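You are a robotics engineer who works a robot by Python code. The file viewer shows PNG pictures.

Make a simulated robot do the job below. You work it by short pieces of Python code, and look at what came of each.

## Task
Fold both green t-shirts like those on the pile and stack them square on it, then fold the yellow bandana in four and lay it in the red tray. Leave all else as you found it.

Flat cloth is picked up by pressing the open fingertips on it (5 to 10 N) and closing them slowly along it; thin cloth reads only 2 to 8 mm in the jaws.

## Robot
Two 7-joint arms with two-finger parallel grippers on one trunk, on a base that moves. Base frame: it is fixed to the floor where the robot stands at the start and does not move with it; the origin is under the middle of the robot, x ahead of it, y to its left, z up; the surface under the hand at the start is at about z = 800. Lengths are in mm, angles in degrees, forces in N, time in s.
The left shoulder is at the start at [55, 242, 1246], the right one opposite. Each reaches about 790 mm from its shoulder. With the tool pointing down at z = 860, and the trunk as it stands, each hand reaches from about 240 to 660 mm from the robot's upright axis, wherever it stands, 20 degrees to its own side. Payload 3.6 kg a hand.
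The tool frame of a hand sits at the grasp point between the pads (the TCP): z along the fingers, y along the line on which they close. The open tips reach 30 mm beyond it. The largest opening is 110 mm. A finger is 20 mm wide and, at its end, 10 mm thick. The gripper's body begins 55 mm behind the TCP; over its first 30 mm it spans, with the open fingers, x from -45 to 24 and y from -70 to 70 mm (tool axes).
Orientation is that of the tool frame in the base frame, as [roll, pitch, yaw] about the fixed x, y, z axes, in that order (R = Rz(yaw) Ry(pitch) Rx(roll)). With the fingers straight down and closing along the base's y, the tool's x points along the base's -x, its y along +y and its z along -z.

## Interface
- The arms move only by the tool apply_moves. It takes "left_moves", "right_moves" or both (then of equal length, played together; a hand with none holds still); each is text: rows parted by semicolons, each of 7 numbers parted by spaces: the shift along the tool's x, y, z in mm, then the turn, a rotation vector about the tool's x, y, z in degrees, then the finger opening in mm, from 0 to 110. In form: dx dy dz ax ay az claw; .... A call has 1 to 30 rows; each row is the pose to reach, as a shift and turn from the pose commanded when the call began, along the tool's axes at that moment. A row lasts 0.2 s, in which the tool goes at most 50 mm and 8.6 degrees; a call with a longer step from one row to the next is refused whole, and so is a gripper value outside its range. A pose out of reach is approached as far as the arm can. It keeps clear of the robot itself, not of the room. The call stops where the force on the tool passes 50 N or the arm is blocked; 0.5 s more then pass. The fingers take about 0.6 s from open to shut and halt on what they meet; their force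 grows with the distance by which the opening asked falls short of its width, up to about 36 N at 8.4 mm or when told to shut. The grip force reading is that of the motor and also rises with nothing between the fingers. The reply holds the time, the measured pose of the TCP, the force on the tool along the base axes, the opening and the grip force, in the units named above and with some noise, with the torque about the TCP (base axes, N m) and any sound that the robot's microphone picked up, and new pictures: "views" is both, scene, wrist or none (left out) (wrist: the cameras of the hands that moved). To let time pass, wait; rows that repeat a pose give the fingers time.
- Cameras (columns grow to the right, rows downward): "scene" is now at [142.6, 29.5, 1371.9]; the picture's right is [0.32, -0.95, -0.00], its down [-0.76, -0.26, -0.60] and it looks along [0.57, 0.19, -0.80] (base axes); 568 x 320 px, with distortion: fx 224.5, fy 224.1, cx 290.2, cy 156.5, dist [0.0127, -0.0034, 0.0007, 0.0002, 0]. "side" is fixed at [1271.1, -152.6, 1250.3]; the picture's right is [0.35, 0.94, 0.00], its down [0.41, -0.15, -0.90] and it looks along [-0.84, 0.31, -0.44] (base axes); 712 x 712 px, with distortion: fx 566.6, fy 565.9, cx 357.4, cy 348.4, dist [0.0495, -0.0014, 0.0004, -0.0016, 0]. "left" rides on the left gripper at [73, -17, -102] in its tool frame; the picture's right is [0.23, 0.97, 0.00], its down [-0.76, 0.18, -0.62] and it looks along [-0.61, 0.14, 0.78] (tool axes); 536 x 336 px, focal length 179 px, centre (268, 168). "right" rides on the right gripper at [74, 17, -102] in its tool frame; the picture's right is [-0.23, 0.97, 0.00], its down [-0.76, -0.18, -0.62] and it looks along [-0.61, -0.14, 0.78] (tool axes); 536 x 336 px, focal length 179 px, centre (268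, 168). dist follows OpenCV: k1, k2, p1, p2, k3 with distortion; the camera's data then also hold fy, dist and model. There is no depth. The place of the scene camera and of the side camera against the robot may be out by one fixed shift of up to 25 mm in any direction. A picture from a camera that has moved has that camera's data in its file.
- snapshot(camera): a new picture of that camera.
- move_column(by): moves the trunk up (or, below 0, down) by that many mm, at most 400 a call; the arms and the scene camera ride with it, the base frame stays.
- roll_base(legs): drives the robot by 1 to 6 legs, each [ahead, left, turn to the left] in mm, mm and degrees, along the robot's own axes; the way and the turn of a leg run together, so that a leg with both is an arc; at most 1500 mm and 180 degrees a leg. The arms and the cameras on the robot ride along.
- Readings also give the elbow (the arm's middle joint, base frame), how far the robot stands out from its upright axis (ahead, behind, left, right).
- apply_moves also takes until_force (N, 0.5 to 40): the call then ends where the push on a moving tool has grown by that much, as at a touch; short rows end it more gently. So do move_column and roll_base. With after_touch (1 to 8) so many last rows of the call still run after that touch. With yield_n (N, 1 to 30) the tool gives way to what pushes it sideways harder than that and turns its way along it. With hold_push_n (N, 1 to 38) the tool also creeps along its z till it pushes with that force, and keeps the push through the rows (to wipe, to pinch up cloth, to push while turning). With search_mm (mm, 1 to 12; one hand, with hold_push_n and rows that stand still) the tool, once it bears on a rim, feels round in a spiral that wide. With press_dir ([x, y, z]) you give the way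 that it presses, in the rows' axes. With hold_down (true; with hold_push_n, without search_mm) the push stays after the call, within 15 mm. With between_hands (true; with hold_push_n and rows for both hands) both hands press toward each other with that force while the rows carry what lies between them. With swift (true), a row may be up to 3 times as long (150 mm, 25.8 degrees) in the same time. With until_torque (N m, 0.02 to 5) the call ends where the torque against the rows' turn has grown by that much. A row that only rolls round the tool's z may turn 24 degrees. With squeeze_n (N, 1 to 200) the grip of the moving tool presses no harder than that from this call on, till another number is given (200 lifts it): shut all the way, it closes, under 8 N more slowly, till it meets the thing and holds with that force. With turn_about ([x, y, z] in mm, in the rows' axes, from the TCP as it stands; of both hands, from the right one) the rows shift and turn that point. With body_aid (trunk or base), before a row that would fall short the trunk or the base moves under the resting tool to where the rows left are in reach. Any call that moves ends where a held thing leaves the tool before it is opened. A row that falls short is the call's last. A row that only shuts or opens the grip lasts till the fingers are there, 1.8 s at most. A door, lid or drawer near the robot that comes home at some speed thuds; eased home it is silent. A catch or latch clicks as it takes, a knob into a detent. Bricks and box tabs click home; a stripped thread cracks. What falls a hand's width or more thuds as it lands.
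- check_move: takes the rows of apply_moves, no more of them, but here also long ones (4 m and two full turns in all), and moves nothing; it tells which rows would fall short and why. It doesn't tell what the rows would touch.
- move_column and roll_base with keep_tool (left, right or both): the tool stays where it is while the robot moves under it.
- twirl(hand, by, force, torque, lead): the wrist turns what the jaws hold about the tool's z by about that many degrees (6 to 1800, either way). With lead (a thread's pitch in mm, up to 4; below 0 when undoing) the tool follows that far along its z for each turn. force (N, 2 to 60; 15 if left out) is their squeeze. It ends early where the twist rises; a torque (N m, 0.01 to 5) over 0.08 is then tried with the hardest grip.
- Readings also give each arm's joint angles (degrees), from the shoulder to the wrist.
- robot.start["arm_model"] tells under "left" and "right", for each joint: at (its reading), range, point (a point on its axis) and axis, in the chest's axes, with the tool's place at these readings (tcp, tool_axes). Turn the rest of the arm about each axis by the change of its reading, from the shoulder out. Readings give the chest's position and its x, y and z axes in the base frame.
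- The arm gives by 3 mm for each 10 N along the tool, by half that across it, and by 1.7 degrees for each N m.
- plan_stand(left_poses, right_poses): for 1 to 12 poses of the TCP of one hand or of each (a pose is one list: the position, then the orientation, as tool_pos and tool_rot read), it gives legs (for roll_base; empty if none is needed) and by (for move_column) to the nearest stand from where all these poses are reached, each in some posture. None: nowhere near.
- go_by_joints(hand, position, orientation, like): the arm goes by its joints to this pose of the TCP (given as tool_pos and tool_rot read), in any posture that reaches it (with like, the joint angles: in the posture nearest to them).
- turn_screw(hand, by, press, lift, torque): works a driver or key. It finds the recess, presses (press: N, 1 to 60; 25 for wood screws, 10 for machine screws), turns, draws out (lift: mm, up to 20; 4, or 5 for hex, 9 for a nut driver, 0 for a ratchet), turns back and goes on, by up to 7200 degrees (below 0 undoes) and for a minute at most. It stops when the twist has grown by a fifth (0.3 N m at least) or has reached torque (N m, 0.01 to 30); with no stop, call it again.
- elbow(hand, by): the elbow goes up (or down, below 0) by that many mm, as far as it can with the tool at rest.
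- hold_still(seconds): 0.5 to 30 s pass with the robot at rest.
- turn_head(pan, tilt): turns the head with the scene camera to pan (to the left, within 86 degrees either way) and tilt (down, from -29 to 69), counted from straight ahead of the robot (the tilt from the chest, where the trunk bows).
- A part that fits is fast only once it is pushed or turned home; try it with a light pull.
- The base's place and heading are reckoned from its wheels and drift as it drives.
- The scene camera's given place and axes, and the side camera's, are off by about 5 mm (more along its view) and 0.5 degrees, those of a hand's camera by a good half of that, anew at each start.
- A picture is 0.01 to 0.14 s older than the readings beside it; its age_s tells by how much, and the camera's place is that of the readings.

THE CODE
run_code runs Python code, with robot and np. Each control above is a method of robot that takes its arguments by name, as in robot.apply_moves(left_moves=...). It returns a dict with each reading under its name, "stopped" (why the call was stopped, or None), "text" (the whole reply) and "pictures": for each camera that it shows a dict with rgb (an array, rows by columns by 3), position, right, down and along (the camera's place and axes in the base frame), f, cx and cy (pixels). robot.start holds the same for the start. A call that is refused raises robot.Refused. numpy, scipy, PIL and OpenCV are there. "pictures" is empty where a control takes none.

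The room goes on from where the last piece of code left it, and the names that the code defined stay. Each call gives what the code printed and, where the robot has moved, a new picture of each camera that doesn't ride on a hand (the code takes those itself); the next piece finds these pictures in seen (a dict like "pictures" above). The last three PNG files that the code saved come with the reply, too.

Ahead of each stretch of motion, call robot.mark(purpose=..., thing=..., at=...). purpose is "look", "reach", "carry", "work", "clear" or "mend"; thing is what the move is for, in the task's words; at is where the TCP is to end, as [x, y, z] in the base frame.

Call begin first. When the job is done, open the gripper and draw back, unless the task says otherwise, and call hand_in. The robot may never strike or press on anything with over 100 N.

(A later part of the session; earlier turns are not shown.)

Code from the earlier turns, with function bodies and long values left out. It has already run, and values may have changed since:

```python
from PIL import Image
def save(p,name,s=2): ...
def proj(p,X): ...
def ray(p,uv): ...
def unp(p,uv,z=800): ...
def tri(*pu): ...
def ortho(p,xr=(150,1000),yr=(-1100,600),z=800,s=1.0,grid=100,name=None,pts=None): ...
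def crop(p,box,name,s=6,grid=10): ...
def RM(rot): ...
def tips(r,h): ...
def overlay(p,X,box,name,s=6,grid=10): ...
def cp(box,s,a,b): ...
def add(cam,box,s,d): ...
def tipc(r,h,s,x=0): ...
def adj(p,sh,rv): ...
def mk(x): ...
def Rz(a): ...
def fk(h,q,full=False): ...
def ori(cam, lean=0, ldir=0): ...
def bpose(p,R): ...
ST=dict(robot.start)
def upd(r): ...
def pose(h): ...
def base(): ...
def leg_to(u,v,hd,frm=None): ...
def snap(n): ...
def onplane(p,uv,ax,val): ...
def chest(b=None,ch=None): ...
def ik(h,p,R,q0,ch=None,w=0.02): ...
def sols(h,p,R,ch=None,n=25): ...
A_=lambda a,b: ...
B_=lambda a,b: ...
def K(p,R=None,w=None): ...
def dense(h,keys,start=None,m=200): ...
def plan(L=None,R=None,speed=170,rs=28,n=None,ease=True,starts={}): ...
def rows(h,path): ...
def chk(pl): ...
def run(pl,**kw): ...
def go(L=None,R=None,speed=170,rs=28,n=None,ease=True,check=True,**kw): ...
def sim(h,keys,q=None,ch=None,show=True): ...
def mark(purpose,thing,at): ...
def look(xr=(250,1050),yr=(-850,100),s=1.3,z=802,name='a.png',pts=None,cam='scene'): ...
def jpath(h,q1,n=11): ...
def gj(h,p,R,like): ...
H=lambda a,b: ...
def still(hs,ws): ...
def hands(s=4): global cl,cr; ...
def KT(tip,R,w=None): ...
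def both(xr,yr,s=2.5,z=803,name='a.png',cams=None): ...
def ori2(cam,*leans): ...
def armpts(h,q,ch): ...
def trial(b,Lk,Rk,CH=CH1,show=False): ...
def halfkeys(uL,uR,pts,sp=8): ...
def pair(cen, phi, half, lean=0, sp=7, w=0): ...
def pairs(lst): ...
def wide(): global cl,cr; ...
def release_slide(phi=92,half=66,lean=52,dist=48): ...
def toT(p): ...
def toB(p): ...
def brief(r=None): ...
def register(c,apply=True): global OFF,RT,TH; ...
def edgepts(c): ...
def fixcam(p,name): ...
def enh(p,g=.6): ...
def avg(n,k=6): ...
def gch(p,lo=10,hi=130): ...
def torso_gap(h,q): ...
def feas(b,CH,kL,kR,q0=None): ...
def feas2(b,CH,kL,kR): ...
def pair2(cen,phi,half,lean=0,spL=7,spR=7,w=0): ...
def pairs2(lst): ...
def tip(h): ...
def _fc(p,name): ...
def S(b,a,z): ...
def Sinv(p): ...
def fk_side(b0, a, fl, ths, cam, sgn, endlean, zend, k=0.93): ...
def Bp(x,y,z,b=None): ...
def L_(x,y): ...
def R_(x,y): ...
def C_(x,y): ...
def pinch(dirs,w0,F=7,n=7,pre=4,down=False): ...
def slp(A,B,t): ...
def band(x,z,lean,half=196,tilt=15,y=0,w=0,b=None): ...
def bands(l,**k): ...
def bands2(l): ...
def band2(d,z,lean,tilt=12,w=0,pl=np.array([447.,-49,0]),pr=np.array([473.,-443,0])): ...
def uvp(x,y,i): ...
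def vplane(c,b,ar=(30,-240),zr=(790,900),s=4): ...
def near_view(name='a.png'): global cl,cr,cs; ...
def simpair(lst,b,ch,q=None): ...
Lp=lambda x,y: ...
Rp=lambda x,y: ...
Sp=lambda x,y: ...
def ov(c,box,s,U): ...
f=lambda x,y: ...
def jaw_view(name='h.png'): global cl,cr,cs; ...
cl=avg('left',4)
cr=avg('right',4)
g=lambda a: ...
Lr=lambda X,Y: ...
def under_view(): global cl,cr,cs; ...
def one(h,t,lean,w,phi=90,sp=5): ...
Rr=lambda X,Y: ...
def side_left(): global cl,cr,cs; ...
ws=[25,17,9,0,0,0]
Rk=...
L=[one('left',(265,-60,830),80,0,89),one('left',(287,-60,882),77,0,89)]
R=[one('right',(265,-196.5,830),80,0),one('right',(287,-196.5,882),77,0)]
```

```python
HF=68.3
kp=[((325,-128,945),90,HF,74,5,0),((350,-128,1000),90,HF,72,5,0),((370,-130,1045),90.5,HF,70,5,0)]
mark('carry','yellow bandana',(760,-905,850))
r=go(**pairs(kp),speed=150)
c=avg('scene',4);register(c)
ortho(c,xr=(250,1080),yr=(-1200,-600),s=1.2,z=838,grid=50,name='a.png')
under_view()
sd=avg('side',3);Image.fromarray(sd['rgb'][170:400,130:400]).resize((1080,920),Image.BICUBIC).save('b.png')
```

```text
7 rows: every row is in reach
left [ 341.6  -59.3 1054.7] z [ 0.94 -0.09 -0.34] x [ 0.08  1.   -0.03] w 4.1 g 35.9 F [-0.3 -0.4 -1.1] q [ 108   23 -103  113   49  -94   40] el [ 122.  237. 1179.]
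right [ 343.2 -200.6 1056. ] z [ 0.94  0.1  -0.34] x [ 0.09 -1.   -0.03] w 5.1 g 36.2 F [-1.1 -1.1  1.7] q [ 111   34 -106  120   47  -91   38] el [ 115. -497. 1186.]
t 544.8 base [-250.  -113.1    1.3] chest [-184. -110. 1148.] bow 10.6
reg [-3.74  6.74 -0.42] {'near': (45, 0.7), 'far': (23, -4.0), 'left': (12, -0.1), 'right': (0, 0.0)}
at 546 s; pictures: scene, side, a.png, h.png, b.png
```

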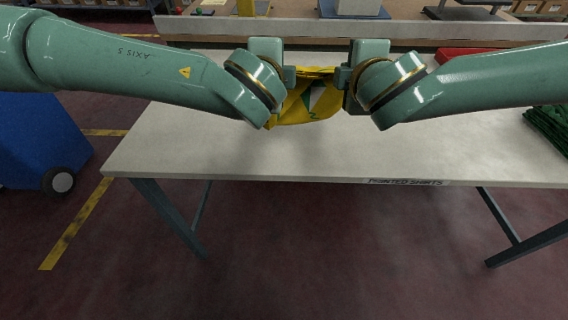

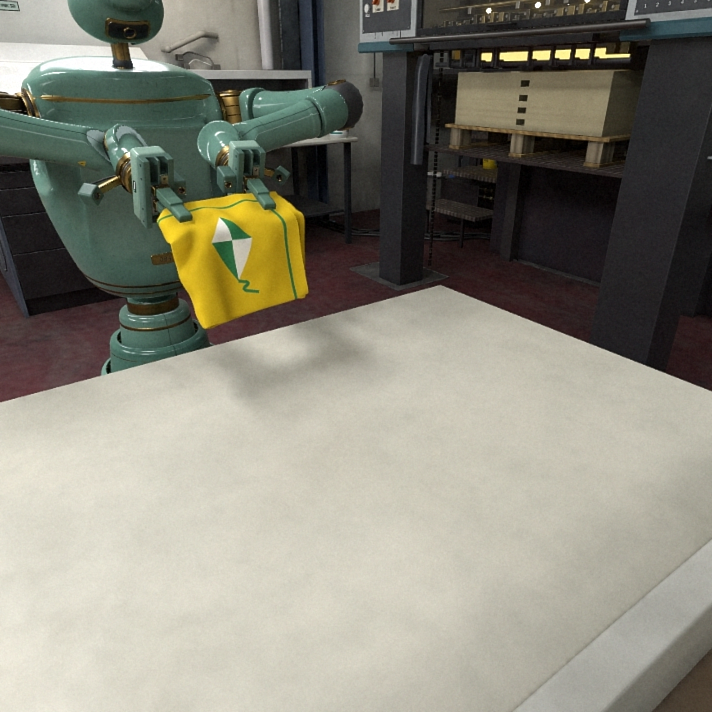

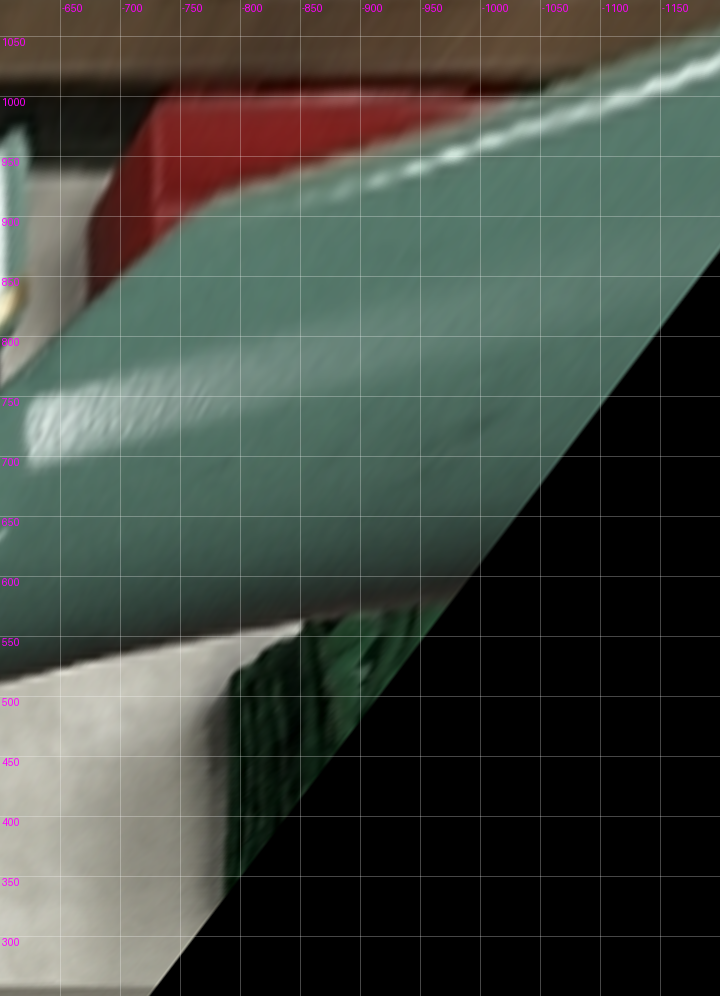

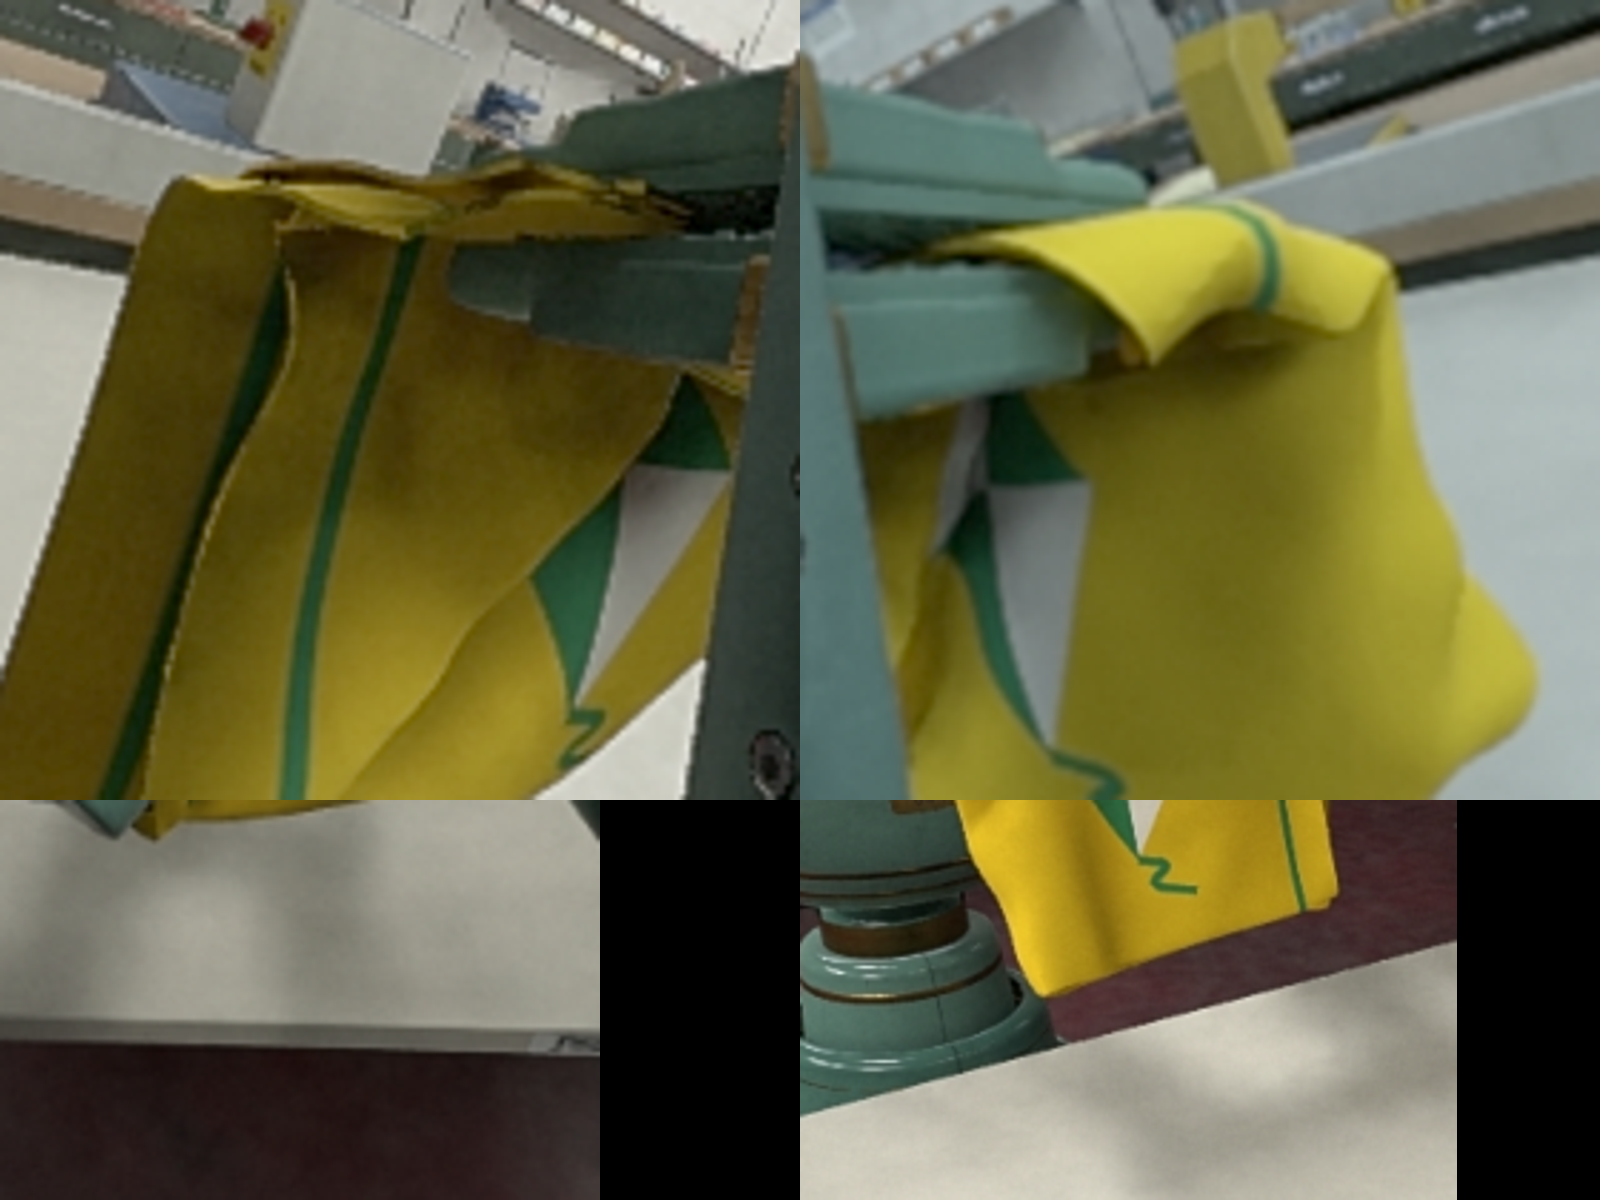

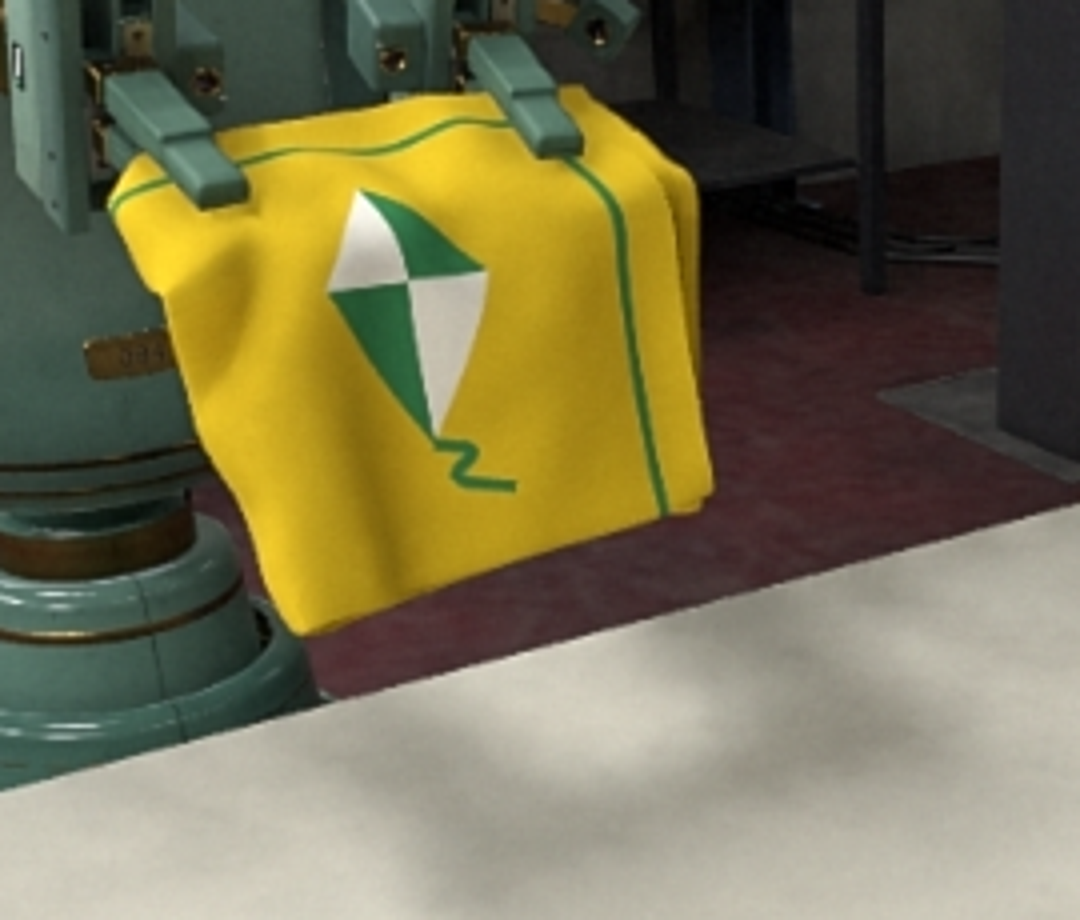

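```python
cs=avg('scene',4);crop(cs,(245,50,365,140),'a.png',9)
print(tip('left'),tip('right'),base())
for nm,p in (('R corner',(206.5,328.7)),('L corner',(308,293.7)),('green end',(296,298.7)),('mid',(255,311))):
    print(nm,[onplane(sd,p,0,u).round(0).tolist() for u in(365,380,395,410)])
print([onplane(cs,(268,130),2,z).round(0).tolist() for z in(870,885,900)])
I=Image.new('RGB',(1608,504))
for i,c_ in enumerate((cl,cr)): I.paste(Image.fromarray(c_['rgb']).resize((804,504),Image.BICUBIC),(804*i,0))
I.save('h.png')
```

```text
[ 365.55  -57.82 1044.59] [ 366.07 -193.59 1045.79] [-254.52 -104.51    0.88]
R corner [[365.0, -184.0, 872.0], [380.0, -190.0, 879.0], [395.0, -195.0, 886.0], [410.0, -200.0, 893.0]]
L corner [[365.0, 5.0, 892.0], [380.0, -4.0, 898.0], [395.0, -12.0, 904.0], [410.0, -21.0, 911.0]]
green end [[365.0, -19.0, 888.0], [380.0, -28.0, 894.0], [395.0, -36.0, 901.0], [410.0, -44.0, 907.0]]
mid [[365.0, -98.0, 883.0], [380.0, -105.0, 890.0], [395.0, -112.0, 896.0], [410.0, -119.0, 902.0]]
[[372.0, -27.0, 870.0], [354.0, -30.0, 885.0], [338.0, -32.0, 900.0]]
at 546 s; pictures: a.png, h.png
```

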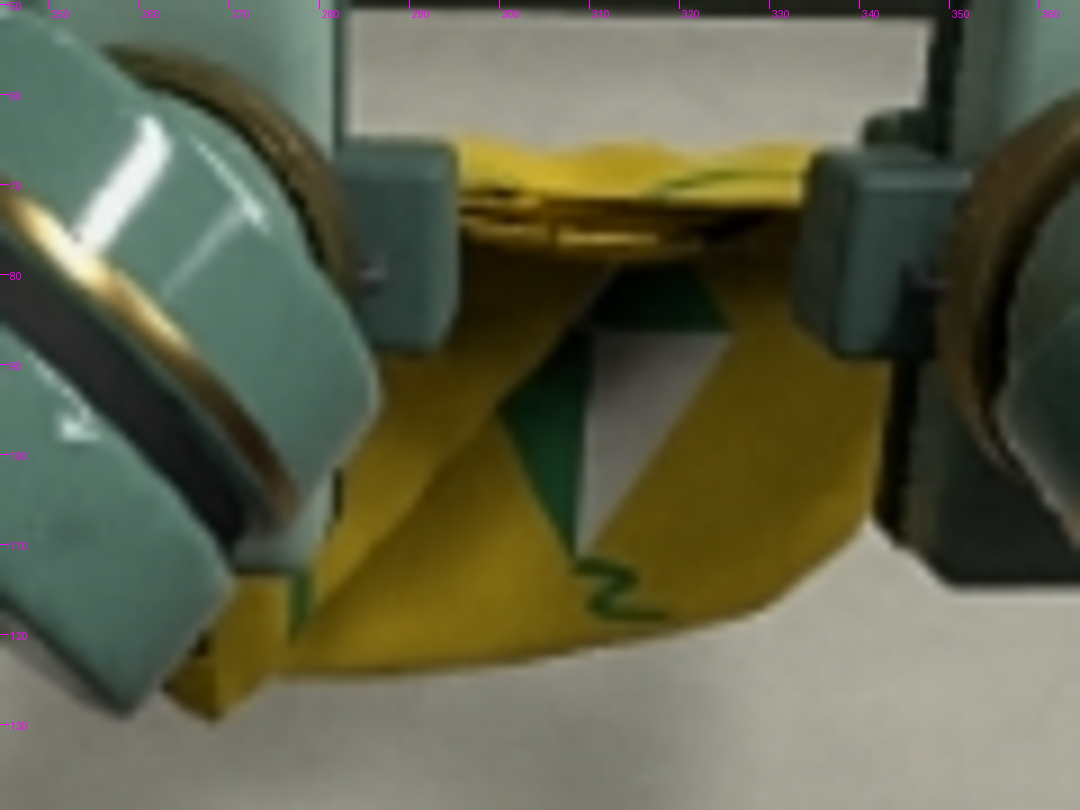

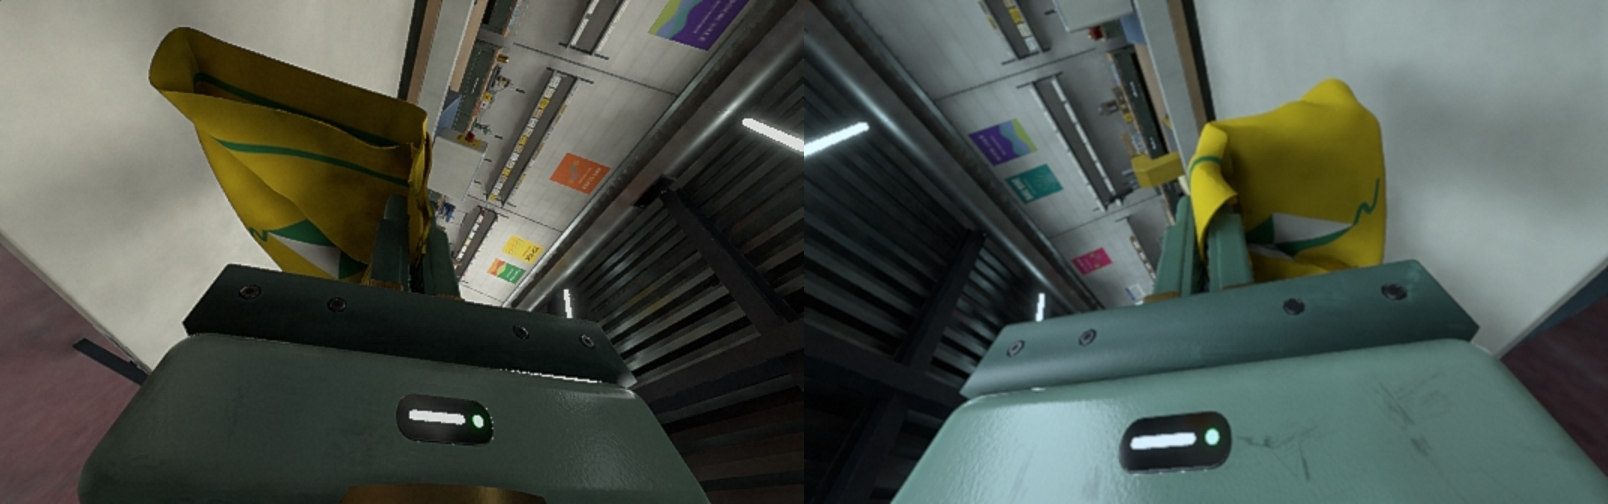

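```python
lg=leg_to(105,-872,0);print(lg)
r=upd(robot.roll_base(legs=[lg]));brief(r)
c=avg('scene',4);register(c);print(base(),tip('left'),tip('right'))
ortho(c,xr=(550,1080),yr=(-1200,-620),s=1.8,z=838,grid=50,name='a.png')
wide()
```

```text
[353.6, -770.2, -0.88]
left [ 699.  -860.9 1054.4] z [ 0.93 -0.12 -0.34] x [ 0.11  0.99 -0.03] w 4.1 g 36.0 F [-0.1 -0.1 -1.1] q [ 108   23 -103  113   49  -94   40] el [ 489. -558. 1179.]
right [  695.9 -1002.   1055.6] z [ 0.94  0.07 -0.34] x [ 0.06 -1.   -0.03] w 5.1 g 36.0 F [-1.3 -1.2  1.7] q [ 111   34 -106  120   47  -91   38] el [  459. -1291.  1186.]
t 551.2 base [ 107.6 -891.9   -0.4] chest [ 172. -894. 1148.] bow 10.6
reg [ 6.05 12.71 -0.24] {'near': (0, 0.0), 'far': (19, 0.2), 'left': (0, 0.0), 'right': (22, -0.0)}
[ 109.94 -879.67   -0.66] [ 729.45 -854.7  1044.24] [ 725.94 -990.28 1045.39]
at 551 s; pictures: scene, side, a.png, h.png
```

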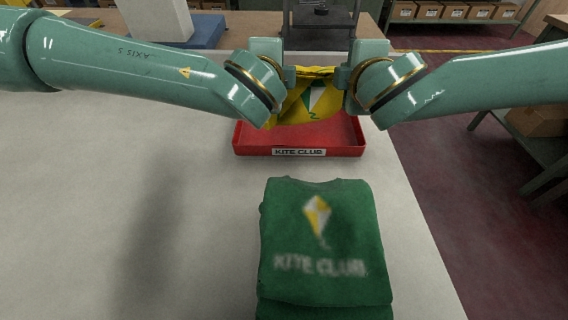

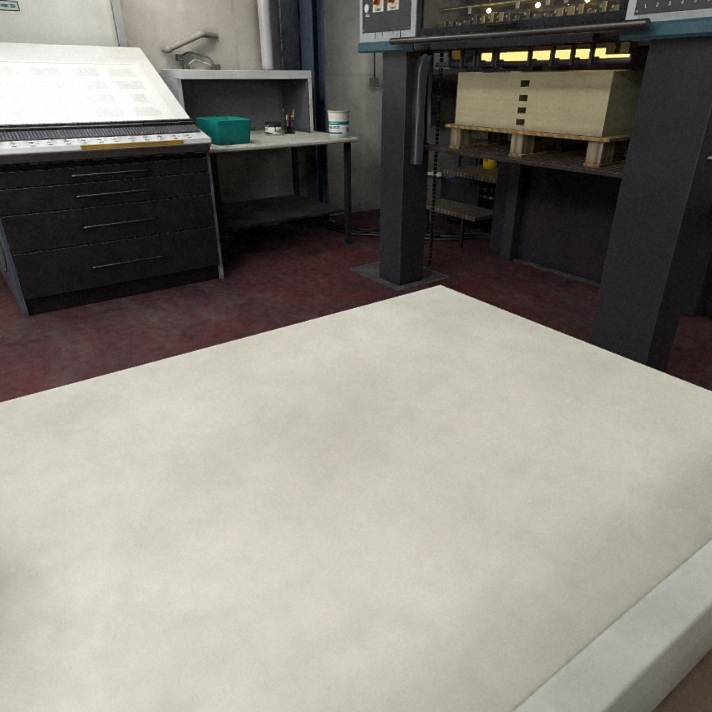

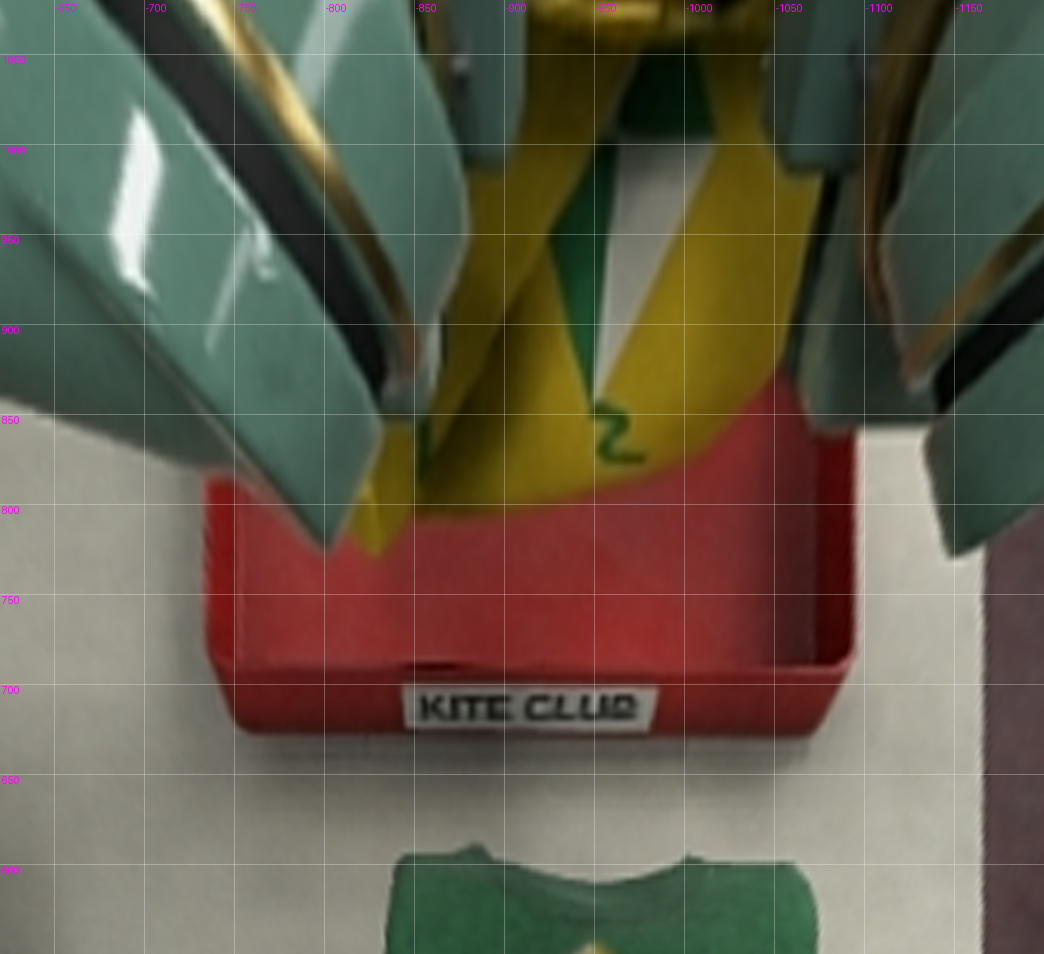

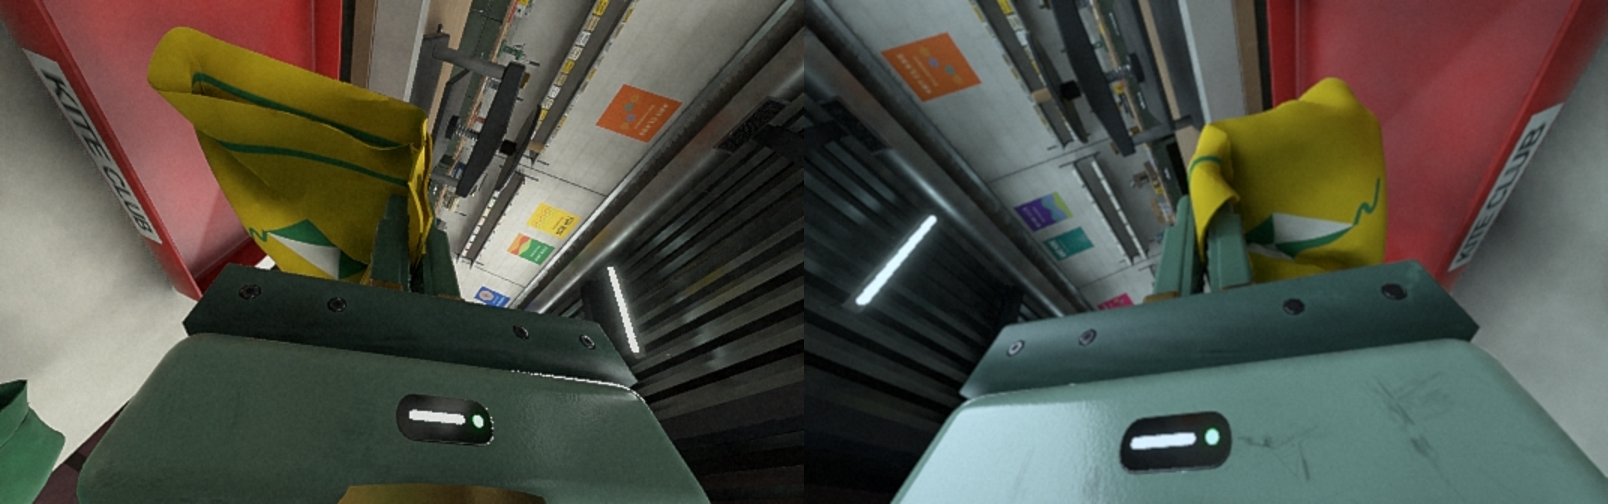

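```python
print(ST['stands out'])
for lean in (72,80,88):
  for z in (1000,1040):
    best=None
    for u in range(965,1020,5):
        pl=plan(**pairs([((u,-922,z),89.5,HF,lean,5,0)]),speed=170)
        n=len(pl['left']);idx=np.unique(np.linspace(0,n-1,6).round().astype(int))
        t=robot.check_move(**{h+'_moves':rows(h,[p[i] for i in idx]) for h,p in pl.items()})['text']
        if 'every row' in t and 'short' not in t: best=u
        else: break
    print(lean,z,best,t[:260].replace('\n',' | '))
cl=avg('left',3);cr=avg('right',3)
both([(680,1080),(680,1080)],[(-950,-700),(-1130,-880)],s=2.4,z=838)
```

```text
[630.0, 310.0, 400.0, 460.0]
72 1000 970 left hand would fall short: row 6 (row 6: the arm is stretched; short by 5.0 mm and 0.0 degrees; the last pose is in reach with the trunk moved by -150.0 mm; with body_aid the robot looks for a place from which the rows are in reach)
72 1040 975 left hand would fall short: row 6 (row 6: the arm is stretched; short by 7.0 mm and 0.0 degrees; the last pose is in reach with the trunk moved by -150.0 mm; with body_aid the robot looks for a place from which the rows are in reach)
80 1000 975 left hand would fall short: row 6 (row 6: the arm is stretched; short by 7.0 mm and 0.0 degrees; the last pose is in reach with the trunk moved by -150.0 mm; with body_aid the robot looks for a place from which the rows are in reach)
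80 1040 980 left hand would fall short: row 6 (row 6: the arm is stretched; short by 6.0 mm and 0.0 degrees; the last pose is in reach with the trunk moved by -150.0 mm; with body_aid the robot looks for a place from which the rows are in reach)
88 1000 970 left hand would fall short: row 6 (row 6: the arm is stretched; short by 6.0 mm and 0.0 degrees; the last pose is in reach with the trunk moved by -100.0 mm; with body_aid the robot looks for a place from which the rows are in reach)
88 1040 980 left hand would fall short: row 6 (row 6: the arm is stretched; short by 7.0 mm and 0.0 degrees; the last pose is in reach with the trunk moved by -150.0 mm; with body_aid the robot looks for a place from which the rows are in reach)
at 551 s; pictures: scene, side, a.png
```

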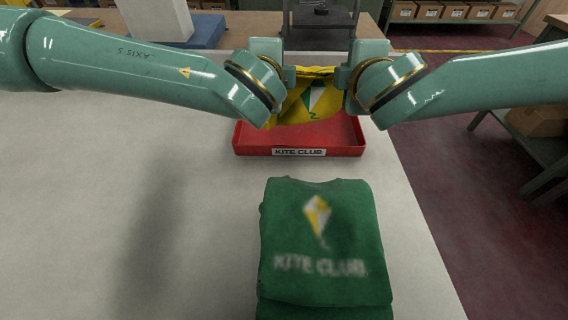

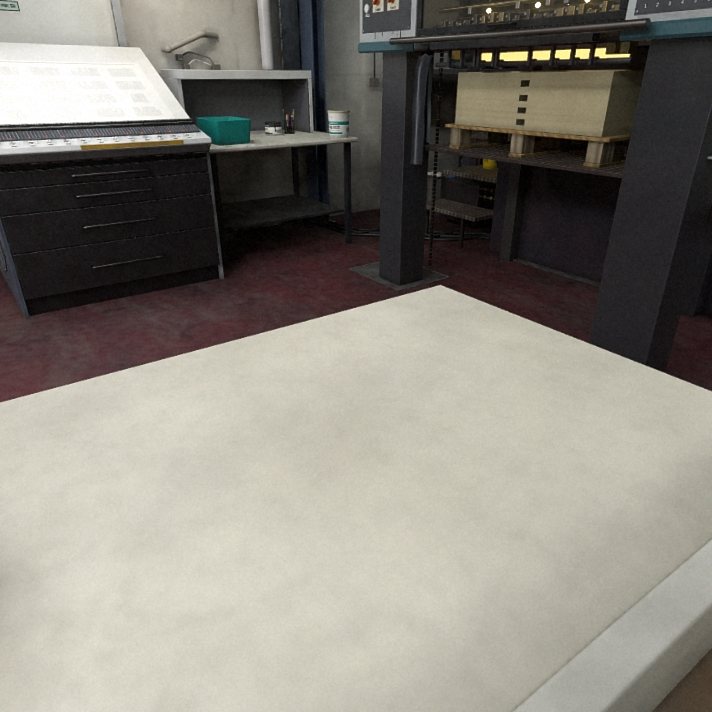

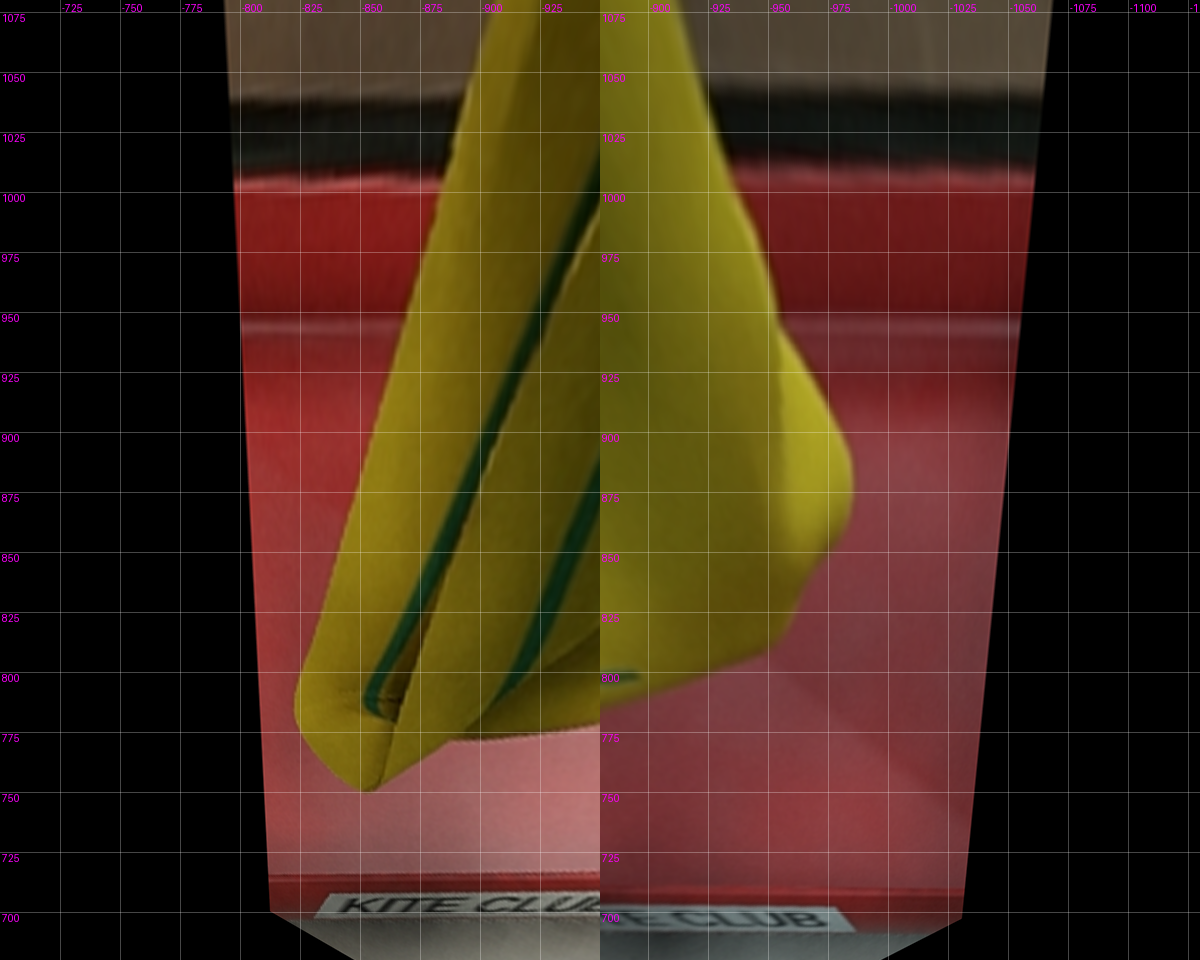

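```python
kp=[((850,-919,1036),81,HF,71,5,0),((938,-915,1018),73,HF,72,5,0)]
pl=plan(**pairs(kp),speed=120,rs=20);print(chk(pl),len(pl['left']))
mark('carry','yellow bandana',(755,-922,850))
r=run(pl)
robot.hold_still(seconds=0.5) if False else None
cl=avg('left',4);cr=avg('right',4);cs=avg('scene',4)
I=Image.new('RGB',(1600,1200))
I.paste(Image.fromarray(g(cl['rgb'][0:230,60:320])).resize((910,805),Image.BICUBIC).rotate(90,expand=True),(0,0));I.paste(Image.fromarray(g(cr['rgb'][0:230,216:476])).resize((910,805),Image.BICUBIC).rotate(-90,expand=True),(800,0))
I.save('h.png');crop(cs,(225,30,385,165),'a.png',7)
print(tip('left'),tip('right'))
```

```text
11 rows: every row is in reach
True 11
left [ 930.8 -838.7 1027.2] z [ 0.88 -0.36 -0.31] x [ 0.37  0.93 -0.03] w 4.1 g 35.5 F [-0.2 -0.5 -0.6] q [ 104    4 -121   39   45  -10   -8] el [ 508. -648. 1151.]
right [ 889.8 -974.2 1027.5] z [ 0.93 -0.19 -0.31] x [-0.21 -0.98 -0.03] w 5.1 g 36.0 F [-0.8 -1.4  2.4] q [ 102    6 -107   56   43  -68   25] el [  504. -1131.  1146.]
t 554.5 base [ 109.8 -879.7   -0.7] chest [ 174. -882. 1148.] bow 10.6
[ 957.21 -849.57 1018.03] [ 917.72 -980.03 1018.23]
at 555 s; pictures: scene, side, h.png, a.png
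```

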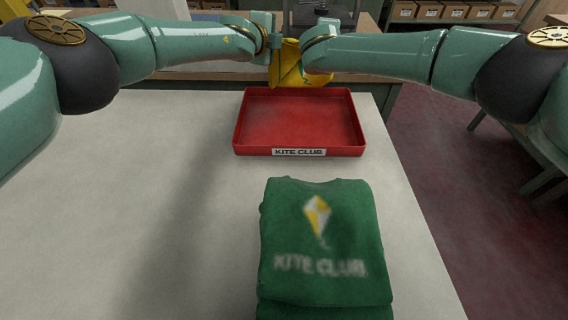

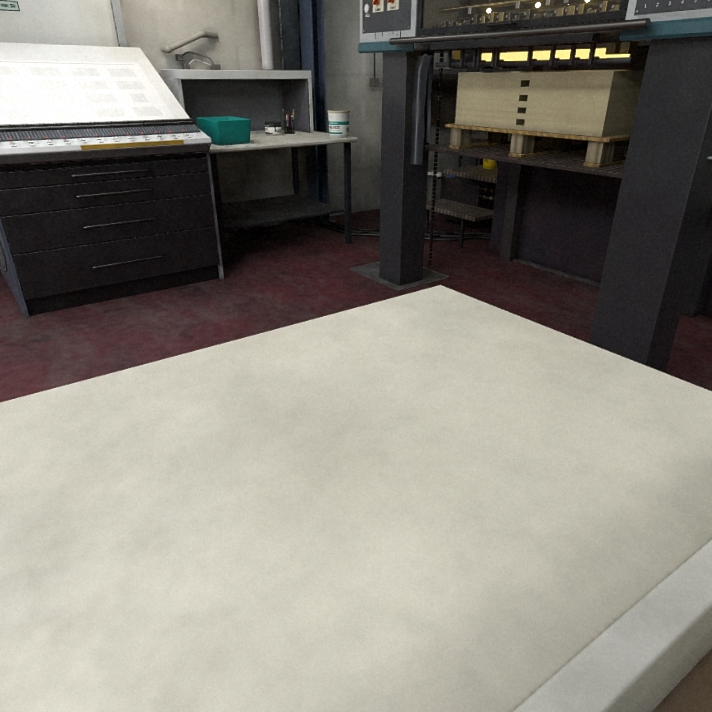

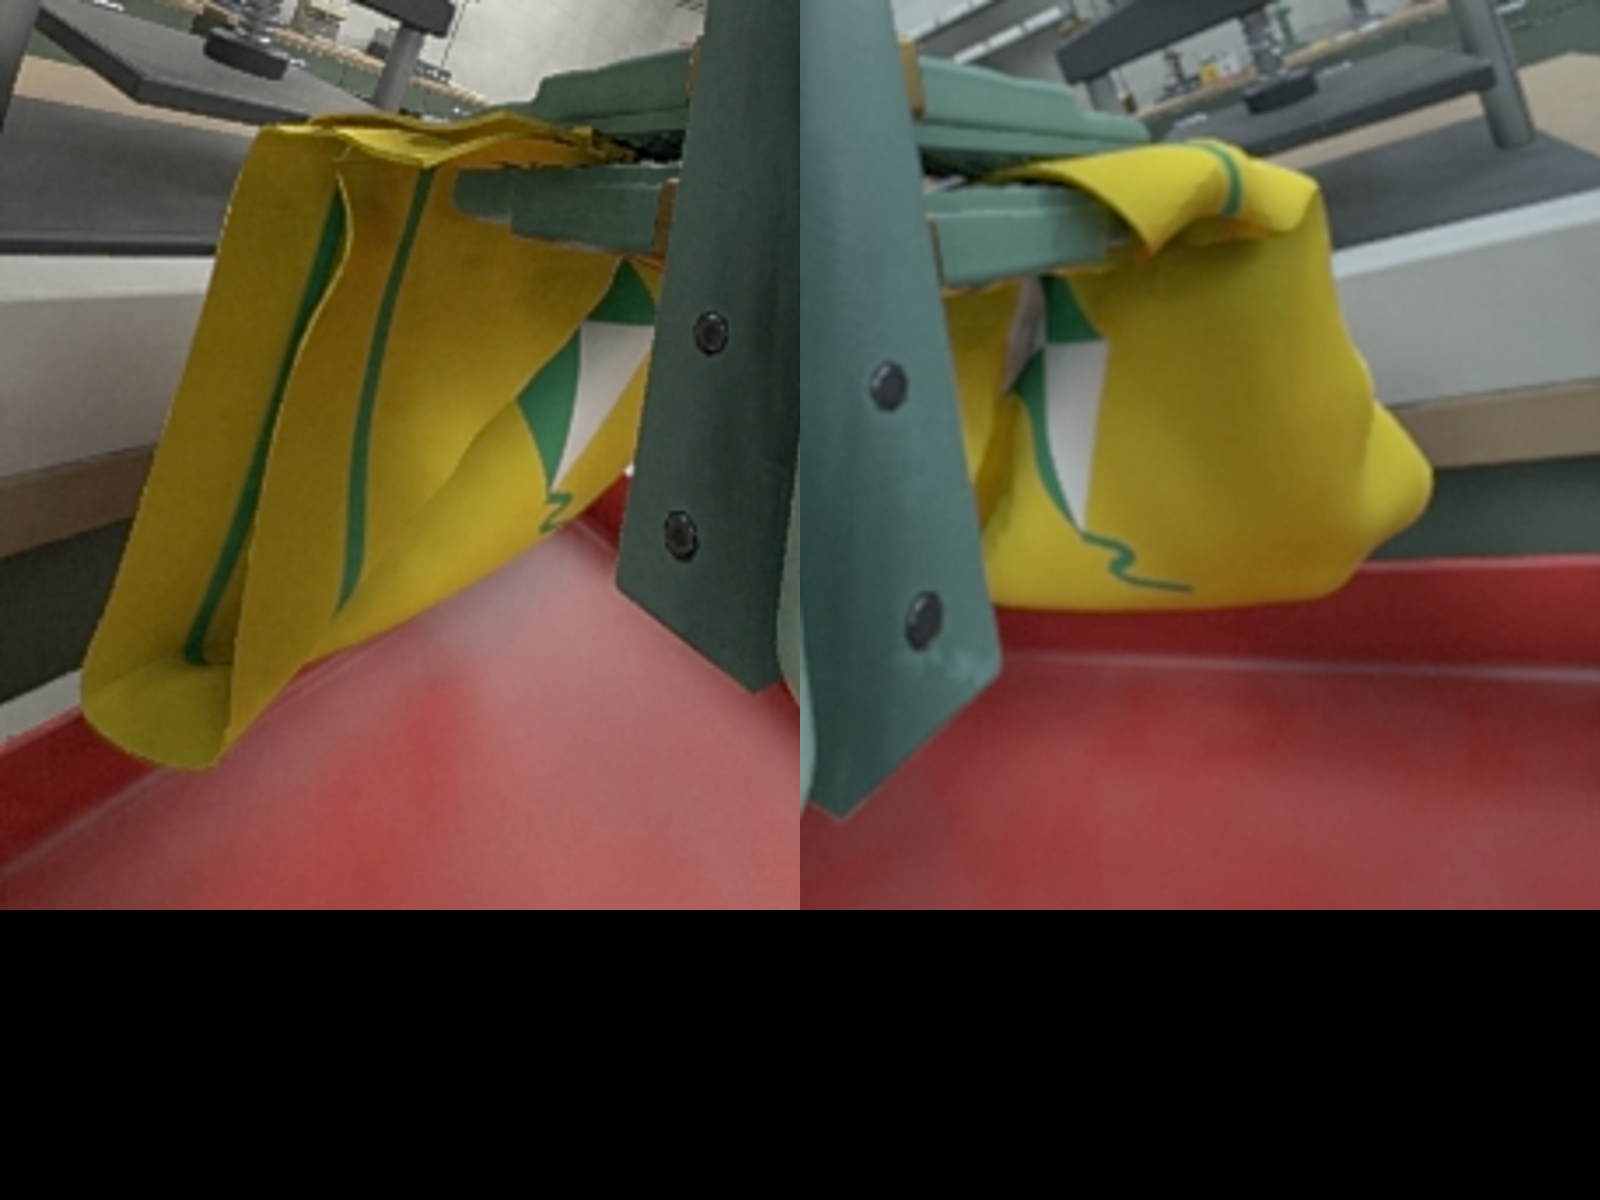

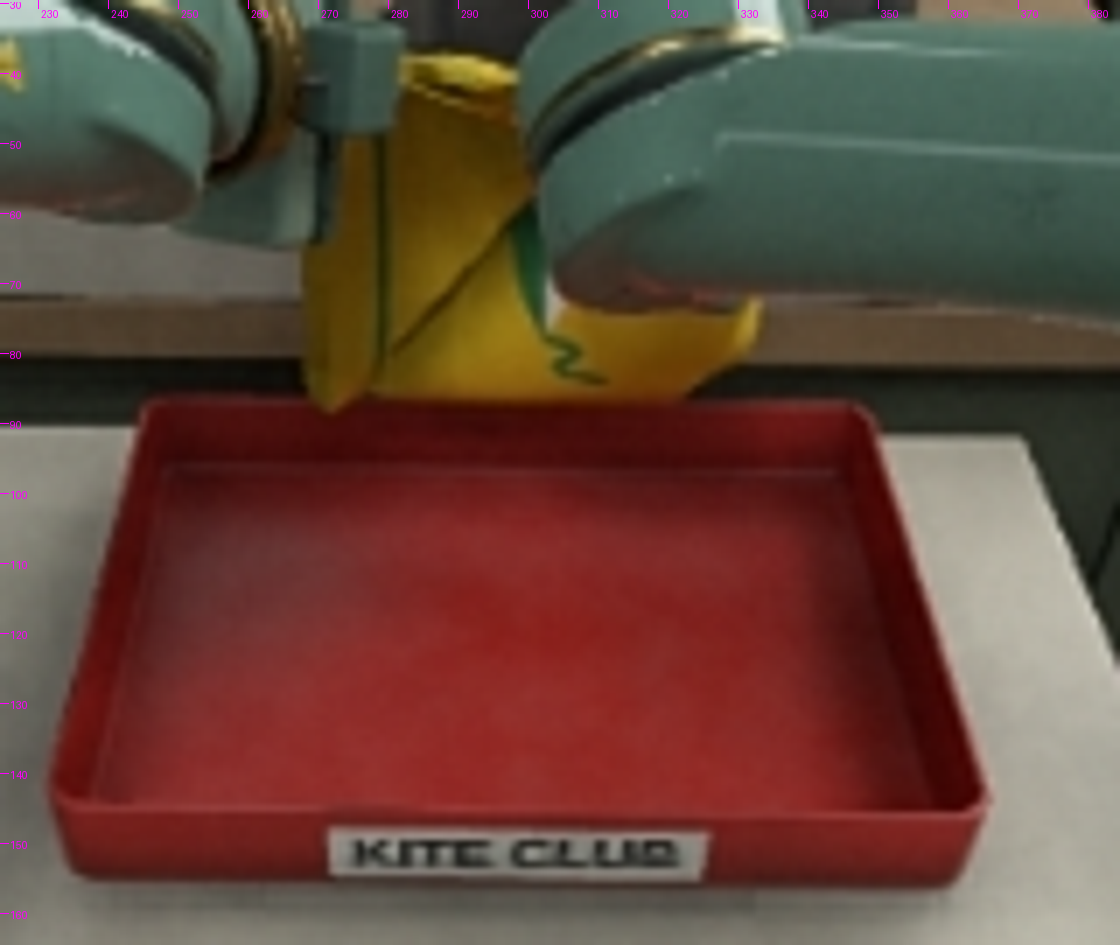

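```python
L2=lambda X,Y:(60+(910-Y)/3.5-.36,X/3.5-.36);R2=lambda X,Y:(216+Y/3.5-.36,(805-(X-800))/3.5-.36);S2=lambda X,Y:(225+X/7-.43,30+Y/7-.43)
print('left loop',tri((cl,L2(205,770)),(cs,S2(330,411))))
print('kite tip',tri((cl,L2(553,492)),(cr,R2(1083,535))),tri((cl,L2(553,492)),(cr,R2(1083,535)),(cs,S2(545,333))))
print('tail',tri((cr,R2(1190,590)),(cs,S2(605,380))))
print('bend',tri((cr,R2(1340,595)),(cs,S2(688,397))))
print('r corner',tri((cr,R2(1432,490)),(cs,S2(758,318))))
print('floor/wall',onplane(cr,R2(1100,657),2,803).round(),onplane(cr,R2(1500,675),2,803).round(),onplane(cl,L2(100,815),2,803).round(),onplane(cs,S2(500,468),2,803).round())
for z in (838,843,848):print(z,'rim',onplane(cr,R2(1500,560),2,z).round(),onplane(cl,L2(30,733),2,z).round(),onplane(cs,S2(220,397),2,z).round(),onplane(cs,S2(800,401),2,z).round(),'near',onplane(cs,S2(500,810),2,z).round())
print('near bottom',onplane(cs,S2(200,881),2,801).round(),onplane(cs,S2(850,888),2,801).round())
print('floor sides',onplane(cs,S2(125,650),2,803).round(),onplane(cs,S2(890,650),2,803).round())
```

```text
left loop (array([ 953.2, -825.3,  864.3]), array([4.1, 4.1]))
kite tip (array([ 939.3, -921.7,  913.7]), array([4.1, 4.1])) (array([ 939. , -921.3,  912. ]), array([5.7, 2.6, 3.1]))
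tail (array([ 937.4, -948.4,  887.4]), array([0.7, 0.7]))
bend (array([ 949.5, -988.6,  872.2]), array([1.1, 1.1]))
r corner (array([  955.1, -1019.6,   904.5]), array([3.3, 3.3]))
floor/wall [ 993. -867.  803.] [  988. -1020.   803.] [ 995. -836.  803.] [ 995. -905.  803.]
838 rim [  999. -1033.   838.] [1004. -815.  838.] [1003. -763.  838.] [ 1002. -1055.   838.] near [ 712. -898.  838.]
843 rim [  994. -1033.   843.] [1001. -813.  843.] [ 995. -765.  843.] [  994. -1053.   843.] near [ 707. -898.  843.]
848 rim [  988. -1033.   848.] [ 997. -811.  848.] [ 987. -766.  848.] [  985. -1050.   848.] near [ 702. -898.  848.]
near bottom [ 709. -780.  801.] [  706. -1037.   801.]
floor sides [ 848. -732.  803.] [  850. -1079.   803.]
at 555 s; pictures: none, as the robot has not moved
```

```python
P=[((948,-915,970),78,HF,72,5,0),((908,-917,950),81.5,HF,69,5,0),((881,-918,922),84,HF,64,5,0),((848,-919,882),86.5,HF,55,5,0),((815,-920,847),88.5,HF,45,5,0),((781,-920,823),89.5,HF,37,5,0)]
print(chk({'left':[pair(*a)[0] for a in P],'right':[pair(*a)[1] for a in P]}))
def tray_view():
    global cl,cr,cs
    cl=avg('left',3);cr=avg('right',3);cs=avg('scene',4)
    I=Image.new('RGB',(1600,1400))
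    I.paste(Image.fromarray(g(cl['rgb'][0:230,100:320])).resize((770,805),Image.BICUBIC).rotate(90,expand=True),(0,0));I.paste(Image.fromarray(g(cr['rgb'][0:230,216:436])).resize((770,805),Image.BICUBIC).rotate(-90,expand=True),(800,0))
    I.paste(Image.fromarray(cs['rgb'][45:170,220:380]).resize((800,625),Image.BICUBIC),(0,775))
    I.save('h.png')
r=go(**pairs(P[:1]),speed=60,rs=12)
tray_view()
```

```text
6 rows: every row is in reach
True
5 rows: every row is in reach
left [ 935.2 -839.7  979.5] z [ 0.91 -0.28 -0.31] x [ 0.29  0.96 -0.02] w 4.1 g 36.1 F [-0.2 -0.9 -0.5] q [  96    0 -112   30   34  -14   -5] el [ 505. -672. 1107.]
right [ 906.  -978.7  978.7] z [ 0.95 -0.11 -0.31] x [-0.12 -0.99 -0.03] w 5.1 g 35.8 F [-1.  -1.   2.1] q [  97    5 -110   49   34  -55   23] el [  503. -1124.  1117.]
t 556.9 base [ 109.8 -879.7   -0.7] chest [ 174. -882. 1148.] bow 10.6
at 557 s; pictures: scene, side, h.png
```

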